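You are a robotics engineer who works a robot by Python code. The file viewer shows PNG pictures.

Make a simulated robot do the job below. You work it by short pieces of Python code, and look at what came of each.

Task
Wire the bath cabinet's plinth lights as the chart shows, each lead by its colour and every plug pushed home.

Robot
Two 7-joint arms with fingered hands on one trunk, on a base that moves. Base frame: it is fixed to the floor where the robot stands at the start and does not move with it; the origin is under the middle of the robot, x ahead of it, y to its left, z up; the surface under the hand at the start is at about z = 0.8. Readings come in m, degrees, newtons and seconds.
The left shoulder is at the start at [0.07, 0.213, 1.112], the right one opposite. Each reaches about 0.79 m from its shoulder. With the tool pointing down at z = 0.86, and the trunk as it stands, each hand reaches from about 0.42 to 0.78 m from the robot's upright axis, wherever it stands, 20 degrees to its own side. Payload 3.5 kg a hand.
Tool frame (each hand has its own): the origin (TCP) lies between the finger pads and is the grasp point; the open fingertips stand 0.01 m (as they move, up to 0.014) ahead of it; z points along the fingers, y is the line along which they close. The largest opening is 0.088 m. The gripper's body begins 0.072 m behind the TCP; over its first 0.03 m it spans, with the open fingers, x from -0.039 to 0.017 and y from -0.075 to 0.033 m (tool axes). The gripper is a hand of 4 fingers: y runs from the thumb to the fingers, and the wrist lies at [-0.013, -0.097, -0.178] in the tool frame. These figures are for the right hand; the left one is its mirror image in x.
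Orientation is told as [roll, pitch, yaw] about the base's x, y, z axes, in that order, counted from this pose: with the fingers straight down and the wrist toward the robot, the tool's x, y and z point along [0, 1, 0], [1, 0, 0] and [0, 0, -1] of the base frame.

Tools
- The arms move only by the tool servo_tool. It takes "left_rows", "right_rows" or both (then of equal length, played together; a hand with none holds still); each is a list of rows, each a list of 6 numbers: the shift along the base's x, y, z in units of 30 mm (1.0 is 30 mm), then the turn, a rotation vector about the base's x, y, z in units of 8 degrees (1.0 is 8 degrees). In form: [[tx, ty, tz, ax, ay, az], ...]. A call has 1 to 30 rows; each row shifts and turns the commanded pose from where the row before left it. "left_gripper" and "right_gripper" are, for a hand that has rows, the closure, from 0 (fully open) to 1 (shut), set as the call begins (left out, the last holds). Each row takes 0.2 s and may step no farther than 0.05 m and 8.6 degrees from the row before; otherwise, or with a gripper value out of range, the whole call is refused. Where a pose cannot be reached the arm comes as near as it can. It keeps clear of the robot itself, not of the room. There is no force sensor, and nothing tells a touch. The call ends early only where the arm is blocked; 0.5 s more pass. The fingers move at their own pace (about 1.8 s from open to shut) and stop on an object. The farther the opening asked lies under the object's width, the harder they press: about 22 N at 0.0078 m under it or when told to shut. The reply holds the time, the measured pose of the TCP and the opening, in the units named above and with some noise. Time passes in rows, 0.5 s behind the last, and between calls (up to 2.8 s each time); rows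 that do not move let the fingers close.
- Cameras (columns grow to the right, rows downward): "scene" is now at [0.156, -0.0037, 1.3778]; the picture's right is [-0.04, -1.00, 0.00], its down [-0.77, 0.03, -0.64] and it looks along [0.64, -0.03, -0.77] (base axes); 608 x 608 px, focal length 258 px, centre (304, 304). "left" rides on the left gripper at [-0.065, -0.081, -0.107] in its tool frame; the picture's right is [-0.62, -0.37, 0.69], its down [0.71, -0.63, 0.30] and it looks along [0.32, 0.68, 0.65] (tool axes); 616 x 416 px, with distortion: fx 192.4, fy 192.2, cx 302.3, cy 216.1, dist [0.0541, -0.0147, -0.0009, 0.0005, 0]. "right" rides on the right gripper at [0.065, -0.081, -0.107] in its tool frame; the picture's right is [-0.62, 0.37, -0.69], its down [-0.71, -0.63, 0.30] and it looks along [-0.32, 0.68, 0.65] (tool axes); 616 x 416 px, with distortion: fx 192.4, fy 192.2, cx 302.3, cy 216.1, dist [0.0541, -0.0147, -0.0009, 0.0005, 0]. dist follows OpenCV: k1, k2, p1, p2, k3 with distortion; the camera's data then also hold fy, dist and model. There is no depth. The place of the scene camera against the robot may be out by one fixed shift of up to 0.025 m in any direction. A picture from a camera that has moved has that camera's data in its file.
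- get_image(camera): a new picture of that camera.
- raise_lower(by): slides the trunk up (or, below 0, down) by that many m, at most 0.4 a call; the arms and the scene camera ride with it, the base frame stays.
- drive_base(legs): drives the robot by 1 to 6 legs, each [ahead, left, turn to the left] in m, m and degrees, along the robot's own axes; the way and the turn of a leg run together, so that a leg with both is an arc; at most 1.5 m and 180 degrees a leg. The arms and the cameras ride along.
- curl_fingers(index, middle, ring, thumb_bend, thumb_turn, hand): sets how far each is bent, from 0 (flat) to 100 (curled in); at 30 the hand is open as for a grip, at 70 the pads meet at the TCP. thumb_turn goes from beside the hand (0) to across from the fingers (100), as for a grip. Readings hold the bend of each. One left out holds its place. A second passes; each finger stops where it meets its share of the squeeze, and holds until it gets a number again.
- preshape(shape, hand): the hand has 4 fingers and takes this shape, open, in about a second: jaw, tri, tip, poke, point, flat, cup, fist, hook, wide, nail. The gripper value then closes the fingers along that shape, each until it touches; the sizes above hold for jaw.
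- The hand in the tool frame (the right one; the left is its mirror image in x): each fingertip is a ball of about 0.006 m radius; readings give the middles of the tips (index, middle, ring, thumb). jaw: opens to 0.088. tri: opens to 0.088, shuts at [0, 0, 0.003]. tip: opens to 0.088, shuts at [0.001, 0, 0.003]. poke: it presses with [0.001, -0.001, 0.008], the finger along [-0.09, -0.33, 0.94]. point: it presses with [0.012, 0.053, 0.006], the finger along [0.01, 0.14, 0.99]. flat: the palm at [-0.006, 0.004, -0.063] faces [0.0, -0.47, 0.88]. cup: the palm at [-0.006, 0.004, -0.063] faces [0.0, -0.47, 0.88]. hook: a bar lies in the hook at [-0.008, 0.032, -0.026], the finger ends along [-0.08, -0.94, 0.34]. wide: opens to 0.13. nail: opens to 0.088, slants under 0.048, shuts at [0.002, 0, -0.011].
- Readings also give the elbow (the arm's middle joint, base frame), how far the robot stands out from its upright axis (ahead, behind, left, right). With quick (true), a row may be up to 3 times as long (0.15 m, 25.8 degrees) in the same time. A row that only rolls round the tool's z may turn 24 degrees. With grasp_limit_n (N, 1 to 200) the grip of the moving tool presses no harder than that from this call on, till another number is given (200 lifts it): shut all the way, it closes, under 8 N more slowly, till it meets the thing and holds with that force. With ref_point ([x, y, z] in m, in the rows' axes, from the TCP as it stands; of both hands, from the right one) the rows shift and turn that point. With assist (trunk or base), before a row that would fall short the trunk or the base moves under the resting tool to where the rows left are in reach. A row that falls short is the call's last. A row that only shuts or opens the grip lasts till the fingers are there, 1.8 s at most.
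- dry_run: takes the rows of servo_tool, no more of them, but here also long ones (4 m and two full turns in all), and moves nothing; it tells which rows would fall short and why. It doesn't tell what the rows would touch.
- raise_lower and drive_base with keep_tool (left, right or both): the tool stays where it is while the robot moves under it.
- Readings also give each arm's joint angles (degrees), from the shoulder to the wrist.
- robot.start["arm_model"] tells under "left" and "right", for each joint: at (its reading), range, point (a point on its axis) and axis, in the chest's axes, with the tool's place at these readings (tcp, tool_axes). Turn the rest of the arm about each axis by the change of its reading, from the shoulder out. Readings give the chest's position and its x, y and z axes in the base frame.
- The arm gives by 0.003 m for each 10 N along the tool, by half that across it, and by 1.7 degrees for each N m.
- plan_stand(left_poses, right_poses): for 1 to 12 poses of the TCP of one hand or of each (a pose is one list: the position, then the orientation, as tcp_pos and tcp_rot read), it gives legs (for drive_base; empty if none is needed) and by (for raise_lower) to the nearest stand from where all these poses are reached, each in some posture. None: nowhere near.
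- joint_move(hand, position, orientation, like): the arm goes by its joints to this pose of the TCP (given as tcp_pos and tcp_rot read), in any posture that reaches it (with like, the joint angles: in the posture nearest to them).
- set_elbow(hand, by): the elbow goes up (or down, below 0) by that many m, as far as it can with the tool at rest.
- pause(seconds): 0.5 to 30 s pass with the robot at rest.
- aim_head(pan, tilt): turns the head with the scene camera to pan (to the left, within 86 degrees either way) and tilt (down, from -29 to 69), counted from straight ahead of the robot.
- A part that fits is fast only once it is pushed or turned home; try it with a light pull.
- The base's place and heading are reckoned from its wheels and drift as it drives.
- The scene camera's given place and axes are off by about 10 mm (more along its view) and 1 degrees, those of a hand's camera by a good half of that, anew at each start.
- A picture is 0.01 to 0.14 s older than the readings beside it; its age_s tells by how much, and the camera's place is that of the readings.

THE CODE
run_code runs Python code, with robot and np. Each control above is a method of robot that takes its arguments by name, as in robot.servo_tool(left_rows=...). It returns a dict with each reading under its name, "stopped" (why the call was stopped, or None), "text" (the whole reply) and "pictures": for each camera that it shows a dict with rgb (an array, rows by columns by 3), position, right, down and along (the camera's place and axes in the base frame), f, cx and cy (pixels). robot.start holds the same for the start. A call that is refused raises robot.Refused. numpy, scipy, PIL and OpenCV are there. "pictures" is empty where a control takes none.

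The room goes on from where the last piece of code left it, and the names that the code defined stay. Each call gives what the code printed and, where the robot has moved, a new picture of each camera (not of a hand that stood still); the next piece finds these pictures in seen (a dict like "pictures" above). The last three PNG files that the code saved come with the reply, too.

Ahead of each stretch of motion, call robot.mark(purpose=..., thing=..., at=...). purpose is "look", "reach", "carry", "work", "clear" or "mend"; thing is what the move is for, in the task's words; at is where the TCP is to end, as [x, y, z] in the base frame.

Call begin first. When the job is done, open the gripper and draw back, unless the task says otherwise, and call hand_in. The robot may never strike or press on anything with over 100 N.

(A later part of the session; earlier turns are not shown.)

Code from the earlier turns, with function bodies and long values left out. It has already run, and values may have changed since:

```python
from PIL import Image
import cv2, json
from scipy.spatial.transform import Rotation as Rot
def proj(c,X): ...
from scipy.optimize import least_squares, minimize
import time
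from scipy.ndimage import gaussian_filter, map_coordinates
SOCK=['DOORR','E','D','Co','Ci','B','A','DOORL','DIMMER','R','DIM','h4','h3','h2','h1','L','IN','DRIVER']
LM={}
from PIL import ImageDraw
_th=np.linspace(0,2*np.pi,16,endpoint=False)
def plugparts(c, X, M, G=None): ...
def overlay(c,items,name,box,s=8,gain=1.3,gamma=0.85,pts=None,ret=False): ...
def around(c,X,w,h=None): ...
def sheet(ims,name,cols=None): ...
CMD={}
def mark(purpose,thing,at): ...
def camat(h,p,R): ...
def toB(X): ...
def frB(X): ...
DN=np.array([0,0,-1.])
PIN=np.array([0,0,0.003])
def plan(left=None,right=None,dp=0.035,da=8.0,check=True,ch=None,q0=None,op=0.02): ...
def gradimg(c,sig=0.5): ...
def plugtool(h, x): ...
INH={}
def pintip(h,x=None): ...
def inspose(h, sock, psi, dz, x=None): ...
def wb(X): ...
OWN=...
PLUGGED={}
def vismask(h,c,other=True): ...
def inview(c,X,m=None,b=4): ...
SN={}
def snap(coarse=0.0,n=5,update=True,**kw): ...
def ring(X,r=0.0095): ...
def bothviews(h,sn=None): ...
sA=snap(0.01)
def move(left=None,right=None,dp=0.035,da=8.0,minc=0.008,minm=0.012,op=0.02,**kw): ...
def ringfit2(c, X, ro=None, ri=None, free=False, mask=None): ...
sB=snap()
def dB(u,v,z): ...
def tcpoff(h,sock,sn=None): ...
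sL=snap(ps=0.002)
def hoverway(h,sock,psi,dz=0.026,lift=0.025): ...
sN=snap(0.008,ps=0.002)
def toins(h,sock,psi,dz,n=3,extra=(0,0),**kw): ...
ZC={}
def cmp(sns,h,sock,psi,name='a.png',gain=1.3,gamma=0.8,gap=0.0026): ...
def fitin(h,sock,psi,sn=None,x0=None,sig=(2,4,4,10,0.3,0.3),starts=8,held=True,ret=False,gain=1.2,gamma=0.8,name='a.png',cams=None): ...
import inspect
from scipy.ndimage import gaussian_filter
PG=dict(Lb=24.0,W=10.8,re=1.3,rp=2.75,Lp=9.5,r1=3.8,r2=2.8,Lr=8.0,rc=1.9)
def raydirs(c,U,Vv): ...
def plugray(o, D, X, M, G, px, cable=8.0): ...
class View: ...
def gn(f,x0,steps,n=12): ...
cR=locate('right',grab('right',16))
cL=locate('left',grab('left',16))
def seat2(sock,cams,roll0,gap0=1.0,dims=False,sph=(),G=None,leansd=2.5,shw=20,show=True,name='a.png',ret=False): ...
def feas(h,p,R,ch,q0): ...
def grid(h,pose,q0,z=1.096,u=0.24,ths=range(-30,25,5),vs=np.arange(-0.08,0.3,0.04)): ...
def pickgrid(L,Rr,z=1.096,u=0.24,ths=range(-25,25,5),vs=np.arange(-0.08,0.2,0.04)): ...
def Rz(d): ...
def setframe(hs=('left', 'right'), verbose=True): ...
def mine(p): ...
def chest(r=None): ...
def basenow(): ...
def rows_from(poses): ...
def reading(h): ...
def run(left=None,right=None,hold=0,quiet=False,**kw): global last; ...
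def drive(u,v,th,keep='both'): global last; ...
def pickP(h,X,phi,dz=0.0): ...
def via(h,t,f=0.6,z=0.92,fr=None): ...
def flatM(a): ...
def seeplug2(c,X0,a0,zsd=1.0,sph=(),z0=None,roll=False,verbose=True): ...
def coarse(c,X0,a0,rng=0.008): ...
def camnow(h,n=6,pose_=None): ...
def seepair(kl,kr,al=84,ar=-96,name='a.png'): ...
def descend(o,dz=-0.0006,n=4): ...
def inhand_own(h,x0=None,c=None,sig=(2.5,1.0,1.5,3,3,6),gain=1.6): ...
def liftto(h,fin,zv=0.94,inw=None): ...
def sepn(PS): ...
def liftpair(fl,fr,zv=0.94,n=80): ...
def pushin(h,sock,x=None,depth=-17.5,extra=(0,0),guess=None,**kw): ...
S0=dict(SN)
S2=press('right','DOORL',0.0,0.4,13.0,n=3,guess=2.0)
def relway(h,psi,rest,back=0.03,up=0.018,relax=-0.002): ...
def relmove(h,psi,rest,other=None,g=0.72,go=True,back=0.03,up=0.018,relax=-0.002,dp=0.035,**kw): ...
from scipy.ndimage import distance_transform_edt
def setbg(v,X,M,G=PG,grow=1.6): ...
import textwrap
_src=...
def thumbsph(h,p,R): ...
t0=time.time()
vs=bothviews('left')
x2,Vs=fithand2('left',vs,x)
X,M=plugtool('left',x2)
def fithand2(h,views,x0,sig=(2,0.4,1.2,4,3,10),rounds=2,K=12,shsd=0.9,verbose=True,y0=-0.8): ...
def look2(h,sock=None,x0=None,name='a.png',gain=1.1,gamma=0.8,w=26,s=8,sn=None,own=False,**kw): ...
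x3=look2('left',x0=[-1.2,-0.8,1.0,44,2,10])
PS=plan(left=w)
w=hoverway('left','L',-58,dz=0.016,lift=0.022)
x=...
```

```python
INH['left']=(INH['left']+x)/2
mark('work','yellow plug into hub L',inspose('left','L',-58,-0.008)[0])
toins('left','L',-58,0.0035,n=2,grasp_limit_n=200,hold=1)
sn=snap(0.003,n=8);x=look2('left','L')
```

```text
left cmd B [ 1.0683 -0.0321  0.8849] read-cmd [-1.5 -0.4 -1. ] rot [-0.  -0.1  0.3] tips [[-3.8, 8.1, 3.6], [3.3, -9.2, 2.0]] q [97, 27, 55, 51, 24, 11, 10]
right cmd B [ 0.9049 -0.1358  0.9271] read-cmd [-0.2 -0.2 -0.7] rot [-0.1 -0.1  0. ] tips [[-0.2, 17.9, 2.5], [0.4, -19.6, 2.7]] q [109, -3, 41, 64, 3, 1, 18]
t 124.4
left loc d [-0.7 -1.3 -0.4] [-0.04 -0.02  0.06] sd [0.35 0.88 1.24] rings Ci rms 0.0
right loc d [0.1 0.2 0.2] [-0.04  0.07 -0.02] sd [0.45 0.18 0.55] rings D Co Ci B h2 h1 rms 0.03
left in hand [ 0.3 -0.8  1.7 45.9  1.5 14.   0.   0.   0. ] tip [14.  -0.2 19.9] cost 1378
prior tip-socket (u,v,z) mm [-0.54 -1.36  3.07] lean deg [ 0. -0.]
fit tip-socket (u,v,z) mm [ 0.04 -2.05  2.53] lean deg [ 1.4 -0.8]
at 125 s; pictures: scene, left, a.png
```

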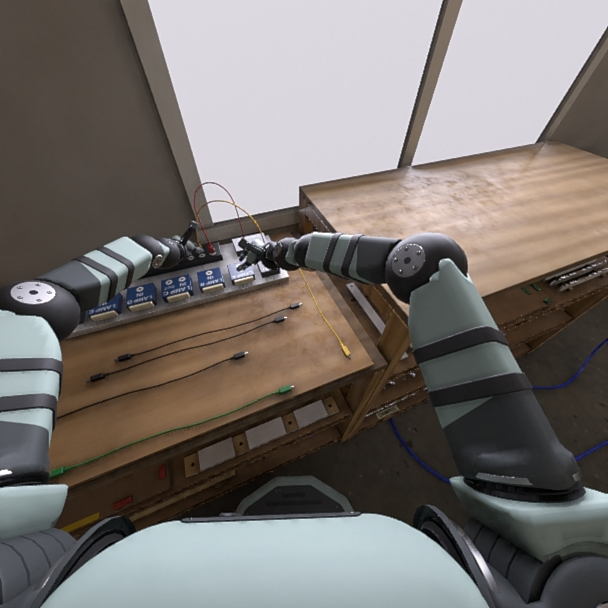

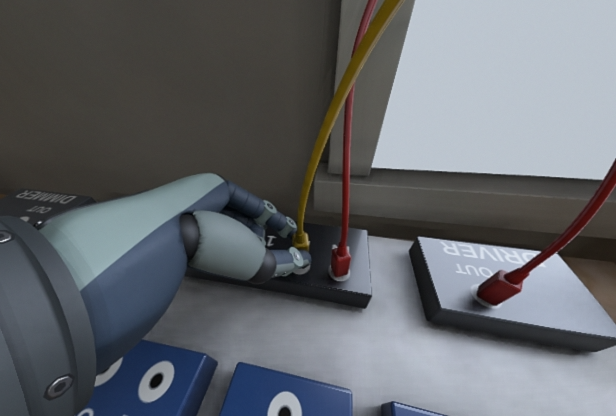

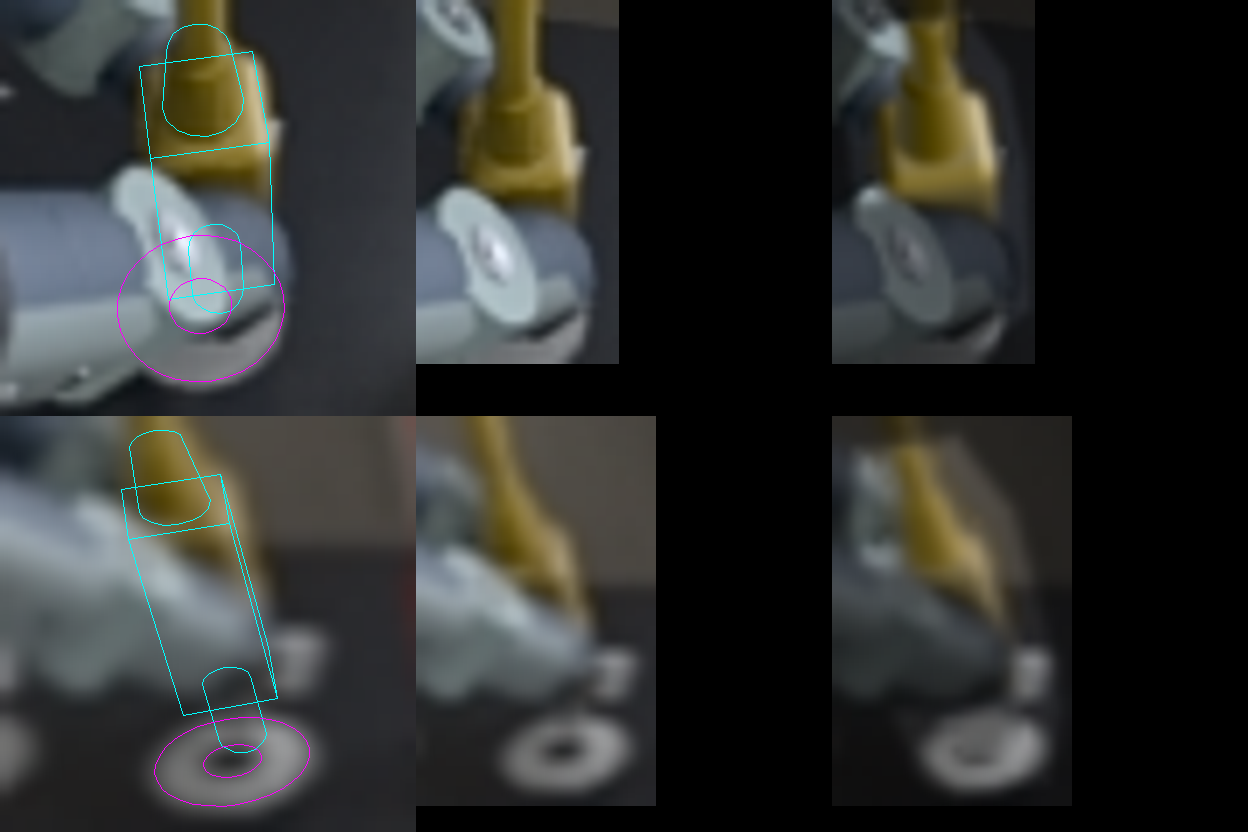

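```python
def findpics(o,path,depth=0,out=None,seen_=None):
    out=[] if out is None else out;seen_=set() if seen_ is None else seen_
    if id(o) in seen_ or depth>4: return out
    seen_.add(id(o))
    if isinstance(o,dict):
        if 'rgb' in o and 'position' in o: out.append((path,o));return out
        for k,v in list(o.items()):
            if isinstance(v,(dict,list,tuple)): findpics(v,path+'.'+str(k),depth+1,out,seen_)
    elif isinstance(o,(list,tuple)) and len(o)<60:
        for k,v in enumerate(o):
            if isinstance(v,(dict,list,tuple)): findpics(v,path+'.'+str(k),depth+1,out,seen_)
    return out
AP=findpics({k:v for k,v in globals().items() if not k.startswith('__')},'')
u_=set();AQ=[]
for p_,c in AP:
    if np.shape(c['rgb'])[0]!=416 or id(c['rgb']) in u_: continue
    u_.add(id(c['rgb']))
    if not(0.8<c['position'][2]<1.5 and c['position'][0]>0.4): continue
    XS=np.array([LM[n] for n in SOCK]);ok,_=inview(c,XS);d=np.linalg.norm(XS-c['position'],axis=1)
    if ok.sum()>1: AQ.append((p_,c));print(p_,toB(c['position']).round(2),ok.sum(),d[ok].min().round(2),np.asarray(c['rgb']).dtype)
```

```text
.seen.right [ 0.82 -0.14  1.05] 16 0.25 uint8
.seen.left [ 0.99 -0.05  1.01] 13 0.17 uint8
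.P.right [ 0.46 -0.09  1.23] 18 0.64 uint8
.P.left [0.41 0.21 1.26] 16 0.7 uint8
.V.1.right [0.67 0.01 1.22] 18 0.48 uint8
.V.1.left [0.68 0.31 1.26] 15 0.51 uint8
.V.2.left [0.7  0.77 1.13] 18 0.6 float64
.V.2.right [0.67 0.01 1.23] 18 0.48 float64
.S1.left.c [ 0.82 -0.05  1.04] 17 0.24 float64
.S1.right.c [ 0.9  -0.18  0.99] 4 0.16 float64
.S2.left.c [ 0.82 -0.05  1.04] 17 0.24 float64
.S2.right.c [ 0.9  -0.18  0.99] 5 0.16 float64
.g2 [0.76 0.07 0.85] 11 0.22 uint8
.VIEW.L3.0 [0.52 0.74 0.98] 18 0.64 float64
.VIEW.L7.0 [0.46 0.65 1.32] 18 0.77 float64
.VIEW.R7.0 [0.67 0.01 1.38] 18 0.61 float64
.VIEW.L8.0 [0.46 0.66 1.14] 18 0.68 float64
.VIEW.R8.0 [0.67 0.01 1.21] 18 0.47 float64
.VIEW.L9.0 [0.76 0.27 0.91] 2 0.23 float64
.VIEW.R9.0 [0.76 0.07 0.9 ] 11 0.22 float64
.VIEW.L11.0 [0.78 0.2  1.05] 18 0.28 float64
.VIEW.R11.0 [ 0.78 -0.04  1.05] 18 0.28 float64
.cams.0 [ 0.82 -0.14  1.04] 16 0.25 float64
.cams.1 [ 0.82 -0.05  1.04] 17 0.24 float64
.lst.2.0 [0.67 0.01 1.23] 18 0.48 float64
.L4 [0.51 0.73 0.93] 18 0.63 float64
.L5 [0.51 0.73 0.93] 18 0.63 float64
.L6 [0.5  0.72 0.99] 18 0.64 float64
.c0 [0.76 0.07 0.85] 11 0.22 float64
.L10 [0.77 0.26 0.86] 2 0.22 float64
.H1.left [0.76 0.26 0.85] 2 0.23 float64
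.H1.right [0.76 0.07 0.85] 11 0.22 float64
.H2.left [0.76 0.26 0.85] 2 0.23 float64
.H2.right [0.76 0.07 0.85] 11 0.22 float64
.H3.left [0.76 0.26 0.86] 2 0.23 float64
.H3.right [0.76 0.07 0.85] 11 0.22 float64
.S4.left.c [0.79 0.   1.07] 17 0.29 float64
.S4.right.c [ 0.99 -0.14  0.99] 4 0.16 float64
.SN.left.c [ 0.98 -0.06  1.01] 13 0.17 float64
.SN.right.c [ 0.82 -0.13  1.05] 16 0.25 float64
.sA.left.c [0.77 0.2  1.05] 18 0.29 float64
.sA.right.c [ 0.78 -0.04  1.05] 18 0.28 float64
.sB.left.c [ 0.98 -0.08  1.03] 11 0.2 float64
.sB.right.c [ 0.82 -0.19  1.06] 14 0.27 float64
.sC.left.c [ 0.98 -0.08  1.01] 12 0.15 float64
.sC.right.c [ 0.82 -0.19  1.06] 14 0.27 float64
.sD.left.c [ 0.98 -0.08  1.  ] 12 0.15 float64
.sD.right.c [ 0.82 -0.19  1.06] 14 0.27 float64
.sE.left.c [ 0.98 -0.08  1.  ] 12 0.15 float64
.sE.right.c [ 0.82 -0.19  1.07] 14 0.27 float64
.sF.left.c [ 0.98 -0.08  1.  ] 12 0.15 float64
.sF.right.c [ 0.82 -0.19  1.06] 14 0.27 float64
.sG.left.c [ 0.98 -0.08  1.  ] 12 0.15 float64
.sG.right.c [ 0.82 -0.19  1.06] 14 0.27 float64
.sH.left.c [ 0.98 -0.08  1.  ] 12 0.14 float64
.sH.right.c [ 0.82 -0.19  1.06] 14 0.27 float64
.sI.left.c [ 0.98 -0.08  0.99] 12 0.14 float64
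.sI.right.c [ 0.82 -0.19  1.07] 14 0.27 float64
.sJ.left.c [ 0.98 -0.08  1.  ] 12 0.14 float64
.sJ.right.c [ 0.82 -0.19  1.06] 14 0.27 float64
.sK.left.c [ 0.98 -0.08  1.  ] 12 0.15 float64
.sK.right.c [ 0.82 -0.19  1.07] 14 0.27 float64
.sL.left.c [ 0.96 -0.05  1.02] 15 0.16 float64
.sL.right.c [ 0.82 -0.19  1.06] 14 0.27 float64
.sM0.left.c [0.79 0.   1.07] 17 0.29 float64
.sM0.right.c [ 0.82 -0.19  1.06] 14 0.27 float64
.sM.left.c [0.79 0.   1.07] 17 0.29 float64
.sM.right.c [ 0.81 -0.19  1.06] 14 0.27 float64
.sN.left.c [0.79 0.   1.07] 17 0.29 float64
.sN.right.c [ 0.99 -0.14  1.03] 5 0.19 float64
.sO.left.c [0.79 0.   1.07] 17 0.29 float64
.sO.right.c [ 0.99 -0.14  1.01] 4 0.17 float64
.s1.left.c [0.79 0.   1.07] 17 0.29 float64
.s1.right.c [ 0.99 -0.14  1.  ] 4 0.17 float64
.s2.left.c [0.79 0.   1.07] 17 0.29 float64
.s2.right.c [ 0.99 -0.14  1.  ] 4 0.16 float64
.s3.left.c [0.79 0.   1.07] 17 0.29 float64
.s3.right.c [ 0.99 -0.14  1.  ] 4 0.16 float64
.s4.left.c [0.79 0.   1.07] 17 0.29 float64
.s4.right.c [ 0.99 -0.14  1.  ] 4 0.16 float64
.S0.left.c [ 0.82 -0.05  1.04] 17 0.24 float64
.S0.right.c [ 0.9  -0.18  1.  ] 5 0.17 float64
.S3.left.c [0.79 0.   1.07] 17 0.29 float64
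.S3.right.c [ 0.99 -0.13  0.99] 4 0.16 float64
.cR.c [ 0.96 -0.16  1.02] 4 0.17 float64
.cL.c [0.79 0.   1.07] 17 0.29 float64
at 125 s; pictures: none, as the robot has not moved
```

```python
def ortho(c,u0,u1,v0,v1,res=0.0005,z=0.858):
    us=np.arange(u1,u0,-res);vs=np.arange(v1,v0,-res);UU,VV=np.meshgrid(us,vs,indexing='ij');X=frB(np.stack([UU.ravel(),VV.ravel(),np.full(UU.size,z)],1))
    ok,uv=inview(c,X,None,1);I=np.asarray(c['rgb'],float);o=np.stack([map_coordinates(I[...,k],[uv[:,1].clip(0,415),uv[:,0].clip(0,615)],order=3,mode='nearest') for k in range(3)],1)*ok[:,None]
    return o.reshape(UU.shape+(3,))
REFV={'aL':sA['left']['c'],'aR':sA['right']['c'],'nR':SN['right']['c'],'nL':SN['left']['c'],'cL':cL['c'],'sR':S2['right']['c'],'cR':cR['c'],'sL':sL['left']['c']}
ims=[]
for k,c in REFV.items():
    im=Image.fromarray((np.clip(ortho(c,0.915,1.125,-0.26,0.36,0.00066)/255*1.1,0,1)**0.8*255).astype(np.uint8));ImageDraw.Draw(im).text((5,5),k,fill=(255,255,0));ims.append(im)
sheet(ims,'a.png',2)
```

```text
at 125 s; pictures: a.png
```

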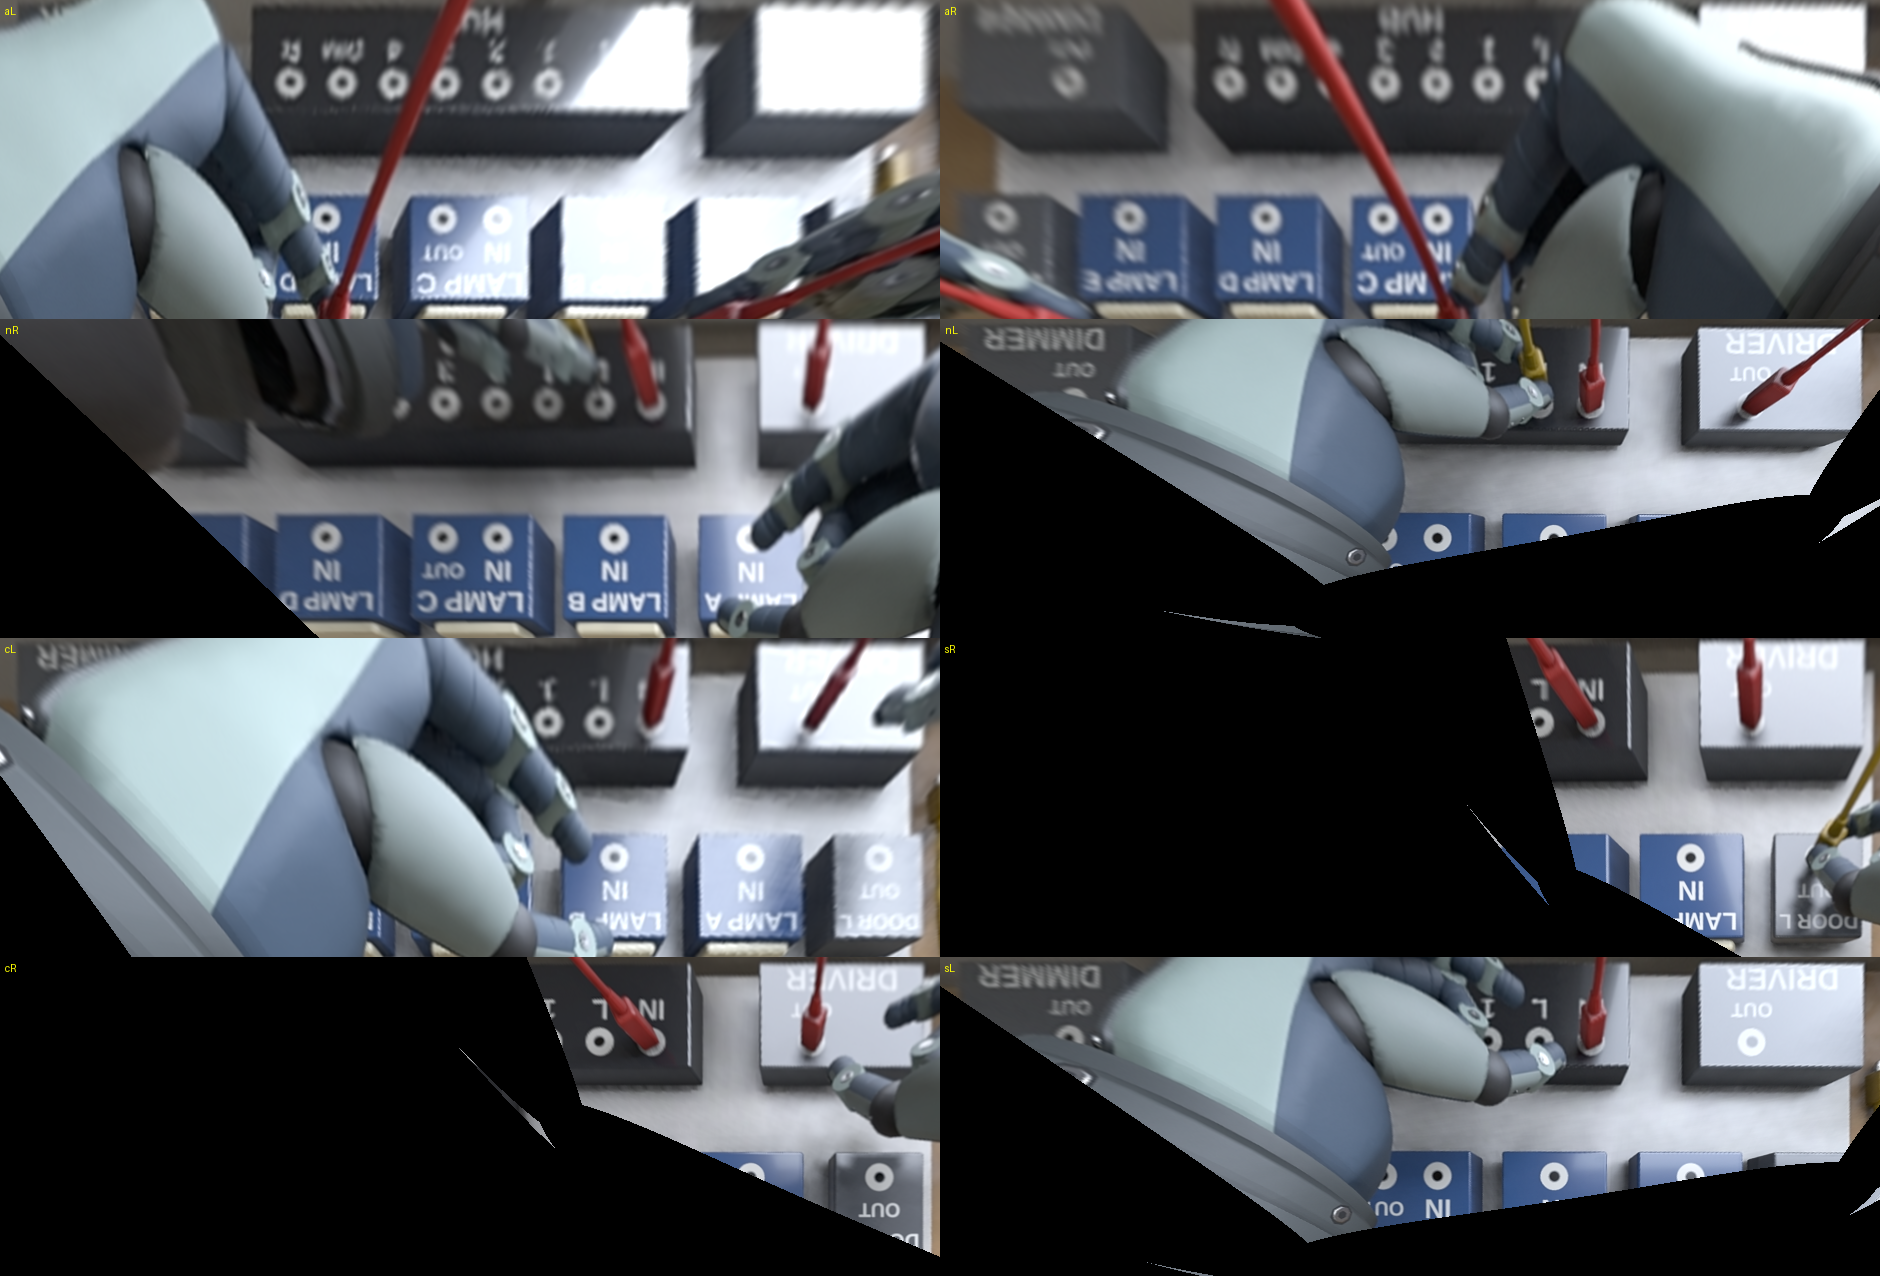

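```python
PATCH={}
for n in SOCK:
    b=toB(LM[n]);fr_=b[0]<1.0
    PATCH[n+'t']=(frB([b[0]+(-0.0225 if fr_ else 0.0205),b[1],0.858]),0.0085,0.014)
for n,dv,hw in(('A',0,0.032),('B',0,0.032),('Ci',0.018,0.035),('D',0,0.032),('E',0,0.032),('DOORL',0,0.028),('DOORR',0,0.028)):
    b=toB(LM[n])
    for s_ in(-1,1): PATCH[n+'n%+d'%s_]=(frB([b[0]-0.0425,b[1]+dv+s_*hw/2,0.858]),0.0075,hw/2)
for n,v_,hw in(('DRIVER',-0.196,0.04),('DIMMER',0.291,0.042),('HUB',0.05,0.024)):
    for s_ in(-1,1): PATCH[n+'n%+d'%s_]=(frB([1.1095,v_+s_*hw/2,0.858]),0.008,hw/2)
def gray(c):
    if '_y' not in c or c['_y'][0] is not c['rgb']: c['_y']=(c['rgb'],np.asarray(c['rgb'],float).mean(2),{})
    return c['_y']
def blurred(c,s):
    _,G,ch_=gray(c);k=round(s*4)
    if k not in ch_: ch_[k]=gaussian_filter(G,k/4) if k else G
    return ch_[k]
EU,EV=frB([1,0,0]),frB([0,1,0])
def pcorn(P_): X,a,b=P_;return np.array([X+EU*a*i+EV*b*j for i,j in((-1,-1),(-1,1),(1,1),(1,-1))])
def pscale(c,X): u=proj(c,np.array([X,X+EU*.001,X+EV*.001]));return np.sqrt(abs(np.linalg.det(u[1:]-u[0])))
def patchfit(c,m,ref,mr,P_):
    X,a,b=P_;uv=proj(c,pcorn(P_));lo=np.maximum(np.floor(uv.min(0)),0).astype(int);hi=np.minimum(np.ceil(uv.max(0)),[615,415]).astype(int)
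    if (hi-lo).min()<3: return None
    U,Vv=np.meshgrid(np.arange(lo[0],hi[0]+1),np.arange(lo[1],hi[1]+1));U=U.ravel();Vv=Vv.ravel();D=raydirs(c,U,Vv);Q=c['position']+D*((X[2]-c['position'][2])/D[:,2])[:,None]
    k=(np.abs((Q-X)@EU)<a)&(np.abs((Q-X)@EV)<b);n0=max(k.sum(),1);ok,_=inview(ref,Q,mr,2);k&=ok&(m[Vv,U]>0)
    if k.sum()<45 or k.sum()<0.55*n0: return None
    U,Vv,Q=U[k],Vv[k],Q[k];r=pscale(ref,X)/pscale(c,X);I=blurred(c,0.75*np.sqrt(max(1/r**2-1,0)+0.15))[Vv,U];T=blurred(ref,0.75*np.sqrt(max(r*r-1,0)+0.15))
    u0=proj(ref,Q);Ju=proj(ref,Q+EU*.001)-u0;Jv=proj(ref,Q+EV*.001)-u0;qa=(Q-X)@EU/a;qb=(Q-X)@EV/b
    def res(d):
        u=u0-Ju*d[0]-Jv*d[1];t=map_coordinates(T,[u[:,1],u[:,0]],order=1,mode='nearest');A=np.stack([t-t.mean(),np.ones(len(t)),qa,qb,qa*qb,qb*qb],1);kk=np.linalg.lstsq(A,I,rcond=None)[0]
        res.k=kk;res.t=t;res.A=A;return A@kk-I
    s=least_squares(res,np.zeros(2),diff_step=None,x_scale=1.0,jac=lambda d:np.stack([(res(d+e*.1)-res(d-e*.1))/.2 for e in np.eye(2)],1),max_nfev=15);e=res(s.x)
    B=res.A[:,1:];tot=I-B@np.linalg.lstsq(B,I,rcond=None)[0];rel=e.std()/tot.std()
    if res.k[0]<=0 or tot.std()<4 or rel>0.3 or np.linalg.norm(s.x)>3.5: return None
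    return proj(c,X+(EU*s.x[0]+EV*s.x[1])/1000),rel,s.x,r
REFS=[]
def addref(h,c,m=None):
    if m is None:
        m=np.ones((416,616),np.uint8);cv2.fillPoly(m,[np.array(OWN[h],np.int32)],0)
    c=dict(c);c.pop('_g',None);c['rgb']=np.asarray(c['rgb'],np.float32);REFS.append((c,m))
for h,c in(('left',sA['left']['c']),('right',sA['right']['c']),('right',SN['right']['c']),('left',cL['c']),('right',S2['right']['c']),('right',cR['c']),('left',sL['left']['c']),('left',S0['left']['c']),('right',sB['right']['c']),('left',sB['left']['c']),('right',sN['right']['c'])): addref(h,c)
def locate(h,c0,coarse=0.0,ps=0.0012,rs=0.25,verbose=True,cmd=None,use=None,skip=(),patches=True):
    p0,R0_=cmd or CMD[h]
    def cam(x):
        c=camat(h,p0+x[:3],Rot.from_rotvec(x[3:]).as_matrix()@R0_);c['rgb']=c0['rgb'];c['_g']=c0['_g'];c['_y']=c0['_y'];return c
    gradimg(c0);G=gray(c0)[1];x=np.zeros(6);c=cam(x);m=vismask(h,c)
    names=[n for n in SOCK if n not in PLUGGED and n not in skip];XS=np.array([LM[n] for n in names]).reshape(-1,3);circ=np.stack([np.cos(_th),np.sin(_th),0*_th],1)
    if coarse and len(names):
        ok,_=inview(c,XS,m,12);best=(-1e9,)
        if ok.any():
          for dx in np.arange(-coarse,coarse+1e-6,0.001):
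            for dy in np.arange(-coarse,coarse+1e-6,0.001):
                Y=XS[ok]-[dx,dy,0];Z=np.concatenate([Y[:,None]+circ*k for k in(0.0005,0.0063,0.012)],1);uv=proj(c,Z.reshape(-1,3))
                I=map_coordinates(G,[uv[:,1],uv[:,0]],order=1,mode='nearest').reshape(len(Y),3,16)
                sc=np.clip(np.percentile(I[:,1],20,axis=1)-np.maximum(I[:,0].mean(1),np.median(I[:,2],axis=1)),0,60).sum()
                if sc>best[0]: best=(sc,dx,dy)
        if best[0]>40: x[:2]=best[1:]
    RO=[]
    def res(x):
        c=cam(x);out=[x[:3]/np.array([max(ps,coarse/2)]*2+[max(ps,coarse/4)]),np.degrees(x[3:])/rs]
        if RO: out.append(((np.atleast_2d(proj(c,np.array([o[3] for o in RO])))-np.array([o[1] for o in RO]))/np.array([o[2] for o in RO])[:,None]).ravel())
        return np.concatenate(out)
    for it in range(2):
        c=cam(x);RO=[]
        if len(names):
          ok,uvs=inview(c,XS,None,-6)
          for n,o_ in zip(names,ok):
            if not o_: continue
            try: o=ringfit2(c,LM[n],mask=m)
            except Exception: continue
            if o is not None and np.linalg.norm(o['d'])<(4.5 if it==0 else 2.5) and 14<o['k'][1]<300 and o['k'][2]<-0.6*o['k'][1] and o['rms']<0.12*o['k'][1] and 0.3<abs(o['sig'])<1.4 and o['frac']>0.33:
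                RO.append((n,o['uv'],(0.05+1.2*o['rms']/o['k'][1])/min(o['frac'],1)**2,LM[n]))
        if patches:
            for n,P_ in PATCH.items():
                if not inview(c,P_[0],m,0)[0][0]: continue
                cand=sorted([(np.linalg.norm(r_['position']-c['position'])+np.linalg.norm(r_['position']-P_[0]),i) for i,(r_,mr) in enumerate(REFS) if inview(r_,P_[0],mr,3)[0][0]])[:4]
                for _,i in cand:
                    o=patchfit(c,m,*REFS[i],P_)
                    if o is not None: RO.append((n.lower(),o[0],np.hypot(0.12+o[1]*0.6,0.45*pscale(c,P_[0]))*max(1,o[3]**-0.5),P_[0]));break
        s=least_squares(res,x,loss='soft_l1',x_scale=0.001);x=s.x
    c=cam(x);cov=np.linalg.inv(s.jac.T@s.jac);p=p0+x[:3];R=Rot.from_rotvec(x[3:]).as_matrix()@R0_
    er=np.atleast_2d(proj(c,np.array([o[3] for o in RO])))-np.array([o[1] for o in RO]) if RO else np.zeros((1,2))
    if verbose: print(h,'loc d',(toB(x[:3])*1000).round(1),np.degrees(x[3:]).round(2),'sd',(np.sqrt(np.diag(cov)[:3])*1000).round(2),' '.join(o[0] for o in RO),'rms',np.sqrt((er**2).mean()).round(2))
    return dict(c=c,p=p,R=R,rings=RO,cov=cov,m=m,er=er)
t0=time.time();sn=snap(0.002,n=8);print(time.time()-t0)
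for h in sn: print([(o[0],e.round(2).tolist()) for o,e in zip(sn[h]['rings'],sn[h]['er'])])
x=look2('left','L')
```

```text
left loc d [ 0.1 -0.2  0.9] [ 0.04 -0.13  0.18] sd [0.13 0.22 0.24] Ci B dimmert drivert drivern+1 dimmern-1 rms 0.07
right loc d [0.  0.  0.1] [-0.01  0.02 -0.  ] sd [0.27 0.15 0.39] D Co Ci B h2 h1 dt cot cit bt bn-1 bn+1 cin-1 cin+1 dn-1 dn+1 drivern-1 rms 0.02
11.034696578979492
[('Ci', [0.01, 0.01]), ('B', [-0.13, 0.0]), ('dimmert', [0.04, -0.04]), ('drivert', [0.03, -0.11]), ('drivern+1', [0.07, -0.09]), ('dimmern-1', [-0.14, -0.01])]
[('D', [-0.01, -0.01]), ('Co', [-0.01, 0.01]), ('Ci', [0.02, -0.0]), ('B', [-0.02, -0.01]), ('h2', [0.04, 0.06]), ('h1', [0.02, -0.06]), ('dt', [0.0, -0.0]), ('cot', [0.0, 0.01]), ('cit', [0.01, 0.01]), ('bt', [0.0, 0.01]), ('bn-1', [0.01, 0.01]), ('bn+1', [0.01, 0.01]), ('cin-1', [0.01, 0.01]), ('cin+1', [0.01, 0.01]), ('dn-1', [0.01, 0.0]), ('dn+1', [0.01, 0.0]), ('drivern-1', [-0.01, -0.0])]
left in hand [ 0.3 -0.8  1.7 45.9  1.6 14.1  0.  -0.1  0. ] tip [13.9 -0.2 19.8] cost 1299
prior tip-socket (u,v,z) mm [-0.34 -1.56  3.98] lean deg [0.1 0. ]
fit tip-socket (u,v,z) mm [ 0.29 -2.23  3.5 ] lean deg [ 1.7 -0.7]
at 125 s; pictures: a.png
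```

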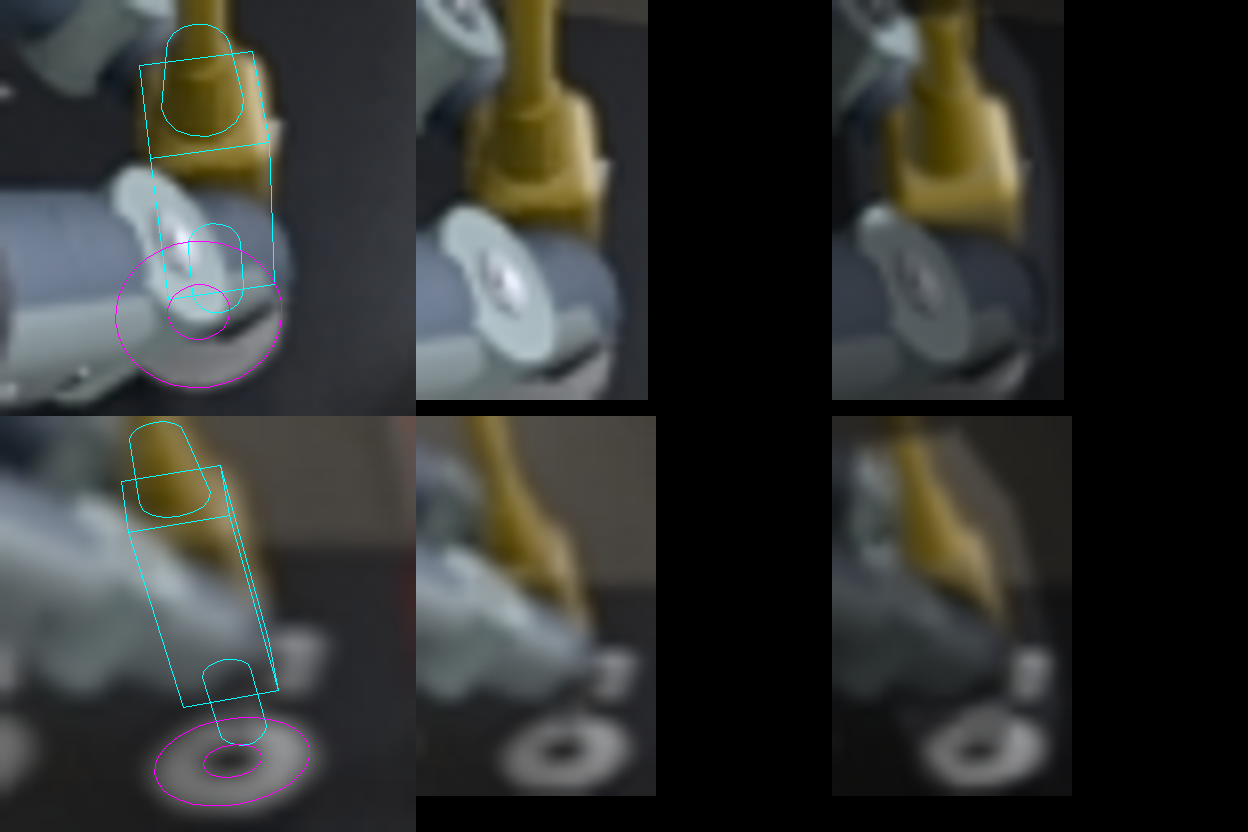

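```python
def pushin(h,sock,psi,depth=-17.5,extra=(0,0),guess=8.5,**kw):
    p,R=CMD[h];tip,d=pintip(h);e=(wb(p+R@tip)-wb(LM[sock]))*1000;_,Rt=inspose(h,sock,psi,0)
    ax=np.cross(R@d,DN);Rt=Rot.from_rotvec(ax*0.8).as_matrix()@R
    P_=lambda z:(LM[sock]+dB(extra[0],extra[1],z)-Rt@tip,Rt)
    ps=[(p,R)]+[P_(z) for z in(e[2]-min(1,e[2]*0.3),-2,-8,depth)]
    run(**{h:ps},quiet=True,**kw);ZC[h]=(wb(ps[-1][0])-wb(LM[sock]))*1000;CMD[h]=P_(-guess)
    sn=snap(0.003,ps=0.003,verbose=False);t=tcpoff(h,sock);tp=(wb(sn[h]['p']+sn[h]['R']@tip)-wb(LM[sock]))*1000
    print('from tip',e.round(1),'cmd tcp',ZC[h].round(1),'true',t,'lag',(t-ZC[h]).round(1),'tip if rigid',tp.round(1),'marks',[o[0] for o in sn[h]['rings']],(np.array(last[h+'_fingertips'])[[0,3]]*1000).round(1).tolist(),'t',last['time']);return sn
INH['left']=x
S0=dict(SN);S1=pushin('left','L',-58)
x=fitin('left','L',-58,x0=[1.5,0,0,-58-12,0,0],gain=1.2)
cmp([S0,S1],'left','L',-70,name='b.png',gain=1.3,gap=0.001)
```

```text
t 126.4
from tip [ 0.3 -2.2  3.5] cmd tcp [-1.5  3.7  6.4] true [-1.5  3.7 15.4] lag [-0.  0.  9.] tip if rigid [ 0.   0.  -8.5] marks [] [[-1.2, 3.5, 3.3], [-15.9, -1.7, -0.6]] t 126.4
gap 2.3 lean u 2.4 v -4.2 roll -74 [-0. -0.] [-105, -101, -99, -99] [[4.4, 2.8, -1.0], [3.4, 2.2, -3.4]]
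at 127 s; pictures: scene, left, a.png, b.png
```

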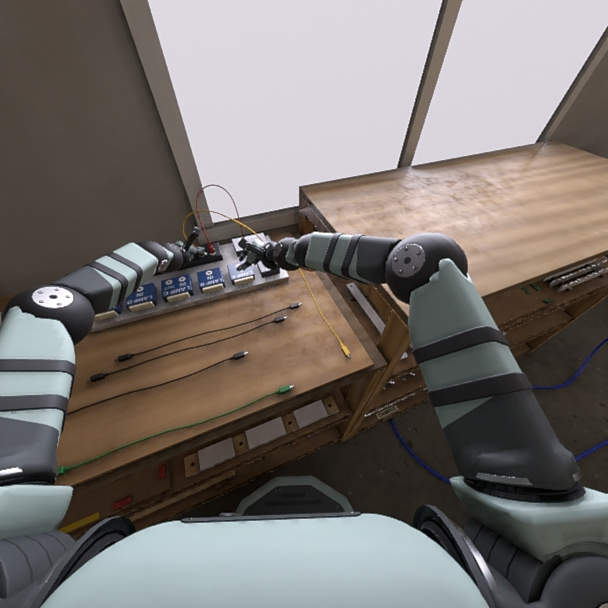

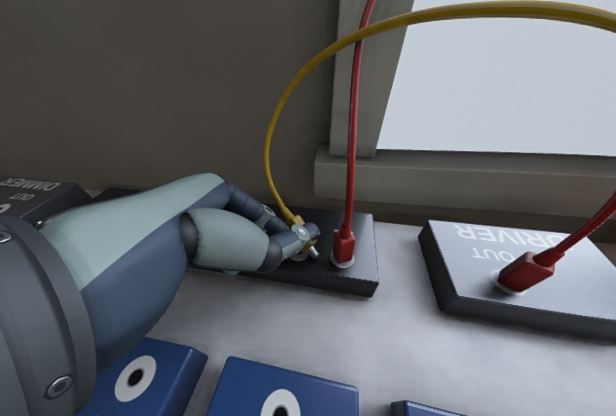

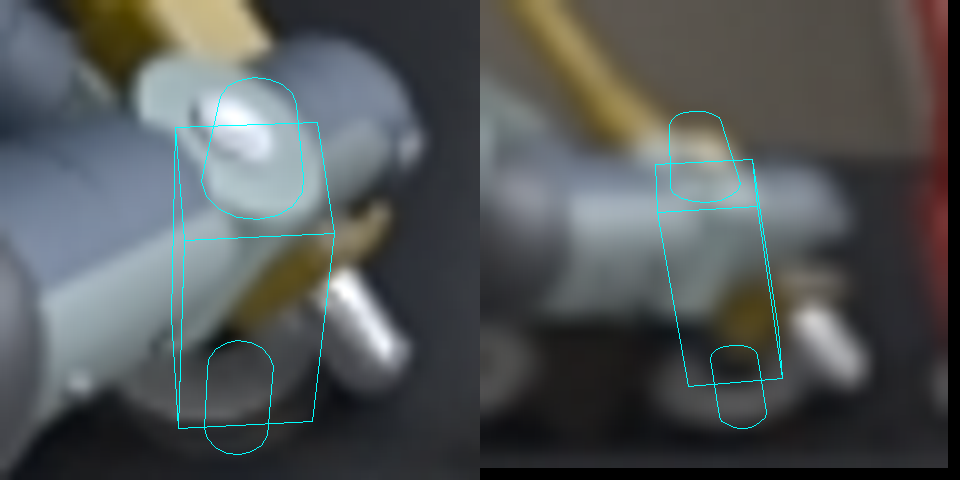

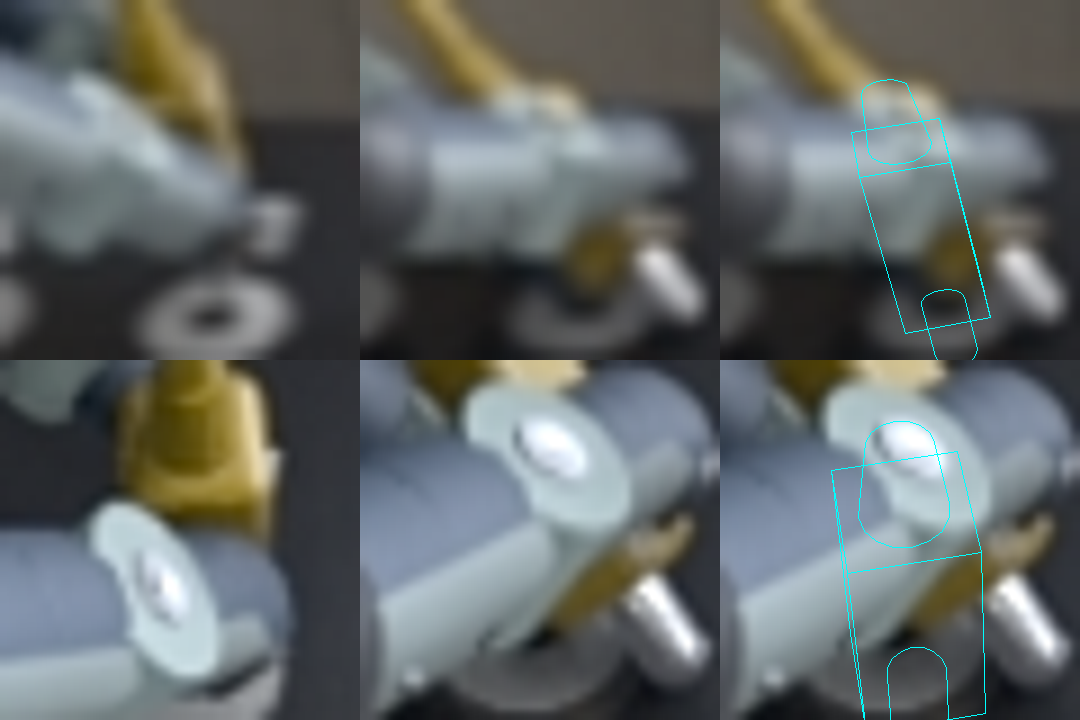

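```python
p,R=CMD['left'];CMD['left']=(p-[0,0,0.007],R)
sn=snap(0.004,n=8,ps=0.004);print(tcpoff('left','L'),last['left_fingertips'],last['left_bend'],last['left_width'])
ims=[overlay(sn[k]['c'],[proj(sn[k]['c'],ring(LM['L'],0.0091))],'',around(sn[k]['c'],LM['L']+[0,0,0.012],w),s,gain=1.5,gamma=0.8,ret=True) for k,w,s in(('left',55,8),('right',34,13))]
sheet(ims,'a.png')
```

```text
left loc d [ 0.6 -2.1 -2.5] [-0.06 -0.03 -0.02] sd [0.08 0.21 0.22] Ci B dimmert drivert drivern+1 dimmern-1 dimmern+1 rms 0.07
right loc d [-0. -0. -0.] [ 0.01 -0.   -0.01] sd [0.37 0.19 0.54] D Co Ci B dt cot cit bt bn-1 bn+1 cin-1 cin+1 dn-1 dn+1 drivern-1 rms 0.04
[-0.9  1.6  5.9] [[-0.0012, 0.0035, 0.0033], [0.0065, -0.0014, -0.0491], [0.0208, -0.0042, -0.0551], [-0.0159, -0.0017, -0.0006]] [71.0, 100.0, 100.0, 71.0, 93.0] 0.0014
at 127 s; pictures: a.png
```

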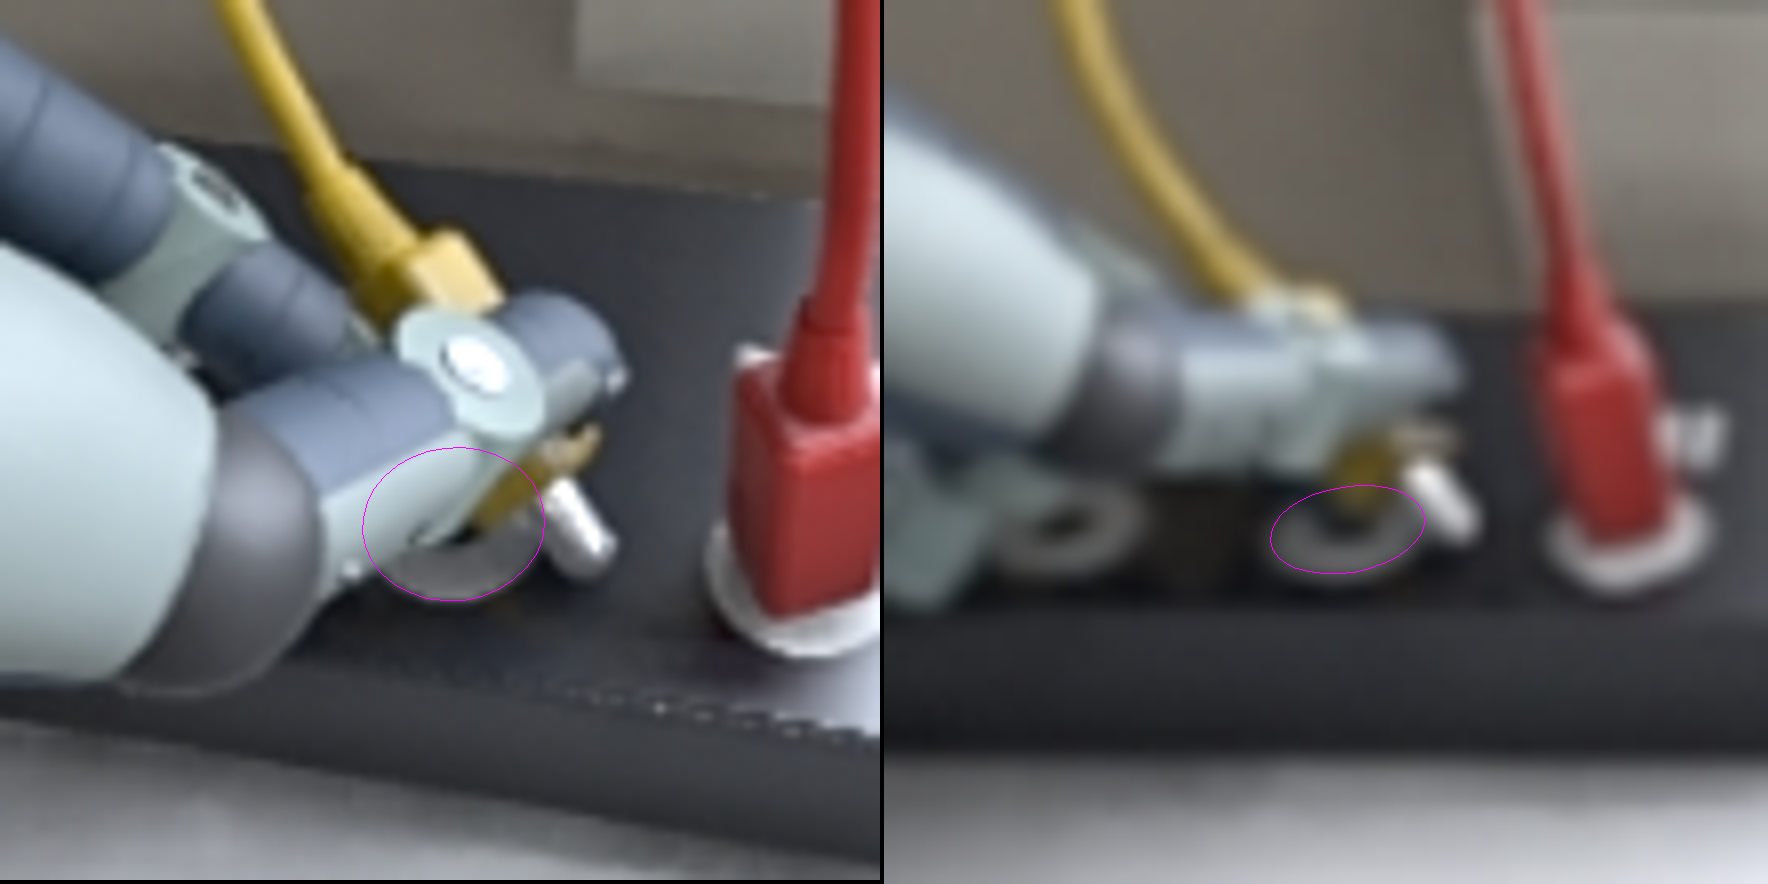

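```python
cl,cr=SN['left']['c'],SN['right']['c']
def pix(c,X,w,s,x,y):
    b=[int(round(a)) for a in around(c,X,w)];return (b[0]+(x+.5)/s-.5,b[1]+(y+.5)/s-.5)
Xc=LM['L']+[0,0,0.012]
pl=lambda x,y:pix(cl,Xc,55,8,x,y);pr=lambda x,y:pix(cr,Xc,34,13,x-884,y)
def tri2(obs):
    A=np.zeros((3,3));b=np.zeros(3);ds=[]
    for c,uv in obs:
        d=raydirs(c,np.array([uv[0]]),np.array([uv[1]]))[0];Pm=np.eye(3)-np.outer(d,d);A+=Pm;b+=Pm@c['position'];ds.append((Pm,c['position']))
    X=np.linalg.solve(A,b);return X,[round(float(np.linalg.norm(Pm@(X-o))*1000),1) for Pm,o in ds]
p,R=CMD['left']
for nm,a,b in(('pintip',(595,565),(1462,532)),('pinroot',(550,490),(1412,470)),('relief end',(330,172),(1215,262)),('thumbtip',(570,335),(1420,355))):
    X,e=tri2([(cl,pl(*a)),(cr,pr(*b))]);print(nm,((wb(X)-wb(LM['L']))*1000).round(1),e,'tool',(R.T@(X-p)*1000).round(1))
for f in last['left_fingertips']: print(((wb(p+R@np.array(f))-wb(LM['L']))*1000).round(1))
```

```text
pintip [ -4.4 -15.    2.9] [0.3, 0.3] tool [ -6.3 -11.8  10.9]
pinroot [ -2.  -10.2  10.3] [0.1, 0.1] tool [-9.6 -7.4  3.6]
relief end [24.9 17.1 22.2] [0.2, 0.2] tool [-12.4  29.6 -11.6]
thumbtip [  9.9 -10.2  18.8] [0.1, 0.1] tool [-20.3   2.4   1.8]
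[3.8 0.8 4.3]
[-22.4  34.2  36.5]
[-32.6  44.8  30.8]
[ 3.8 -8.4 17.5]
at 127 s; pictures: none, as the robot has not moved
```

```python
p,R=CMD['left'];mark('mend','yellow plug for hub L',p+dB(-8,4,30))
run(left=[(p,R)]+[(p+dB(*d),R) for d in((0,0,3),(0,0,8),(-2,1,15),(-5,3,23),(-8,4,30))])
sn=snap(0.004,n=8,ps=0.003);print(last['left_fingertips'],last['left_bend'])
ims=[overlay(sn[k]['c'],[],'',around(sn[k]['c'],CMD['left'][0],w),s,gain=1.5,gamma=0.8,ret=True) for k,w,s in(('left',55,8),('right',34,13))]
sheet(ims,'a.png')
```

```text
left cmd B [ 1.0607 -0.0298  0.894 ] read-cmd [-1.2  2.1 -1.6] rot [-0.1  0.1  0.1] tips [[-0.2, 6.9, 4.0], [-9.2, -7.2, 1.5]] q [100, 29, 54, 54, 27, 11, 11]
right cmd B [ 0.9047 -0.136   0.9279] read-cmd [ 0.1 -0.1 -1.4] rot [-0.  -0.2  0.1] tips [[-0.2, 17.9, 2.5], [0.4, -19.6, 2.7]] q [109, -3, 41, 64, 3, 1, 18]
t 128.7
left loc d [-0.8  1.2 -0.4] [0.04 0.01 0.03] sd [0.15 0.13 0.26] Co Ci B drivert drivern+1 rms 0.06
right loc d [ 0.5  0.3 -0.6] [-0.   -0.02  0.03] sd [0.23 0.15 0.34] D Co Ci B h4 h3 h2 h1 L dt cot cit bt bn-1 bn+1 cin-1 cin+1 dn-1 dn+1 drivern-1 rms 0.03
[[-0.0002, 0.0069, 0.004], [0.0065, -0.0014, -0.0491], [0.0209, -0.0028, -0.0563], [-0.0092, -0.0072, 0.0015]] [67.0, 100.0, 100.0, 68.0, 97.0]
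at 129 s; pictures: scene, left, a.png
```

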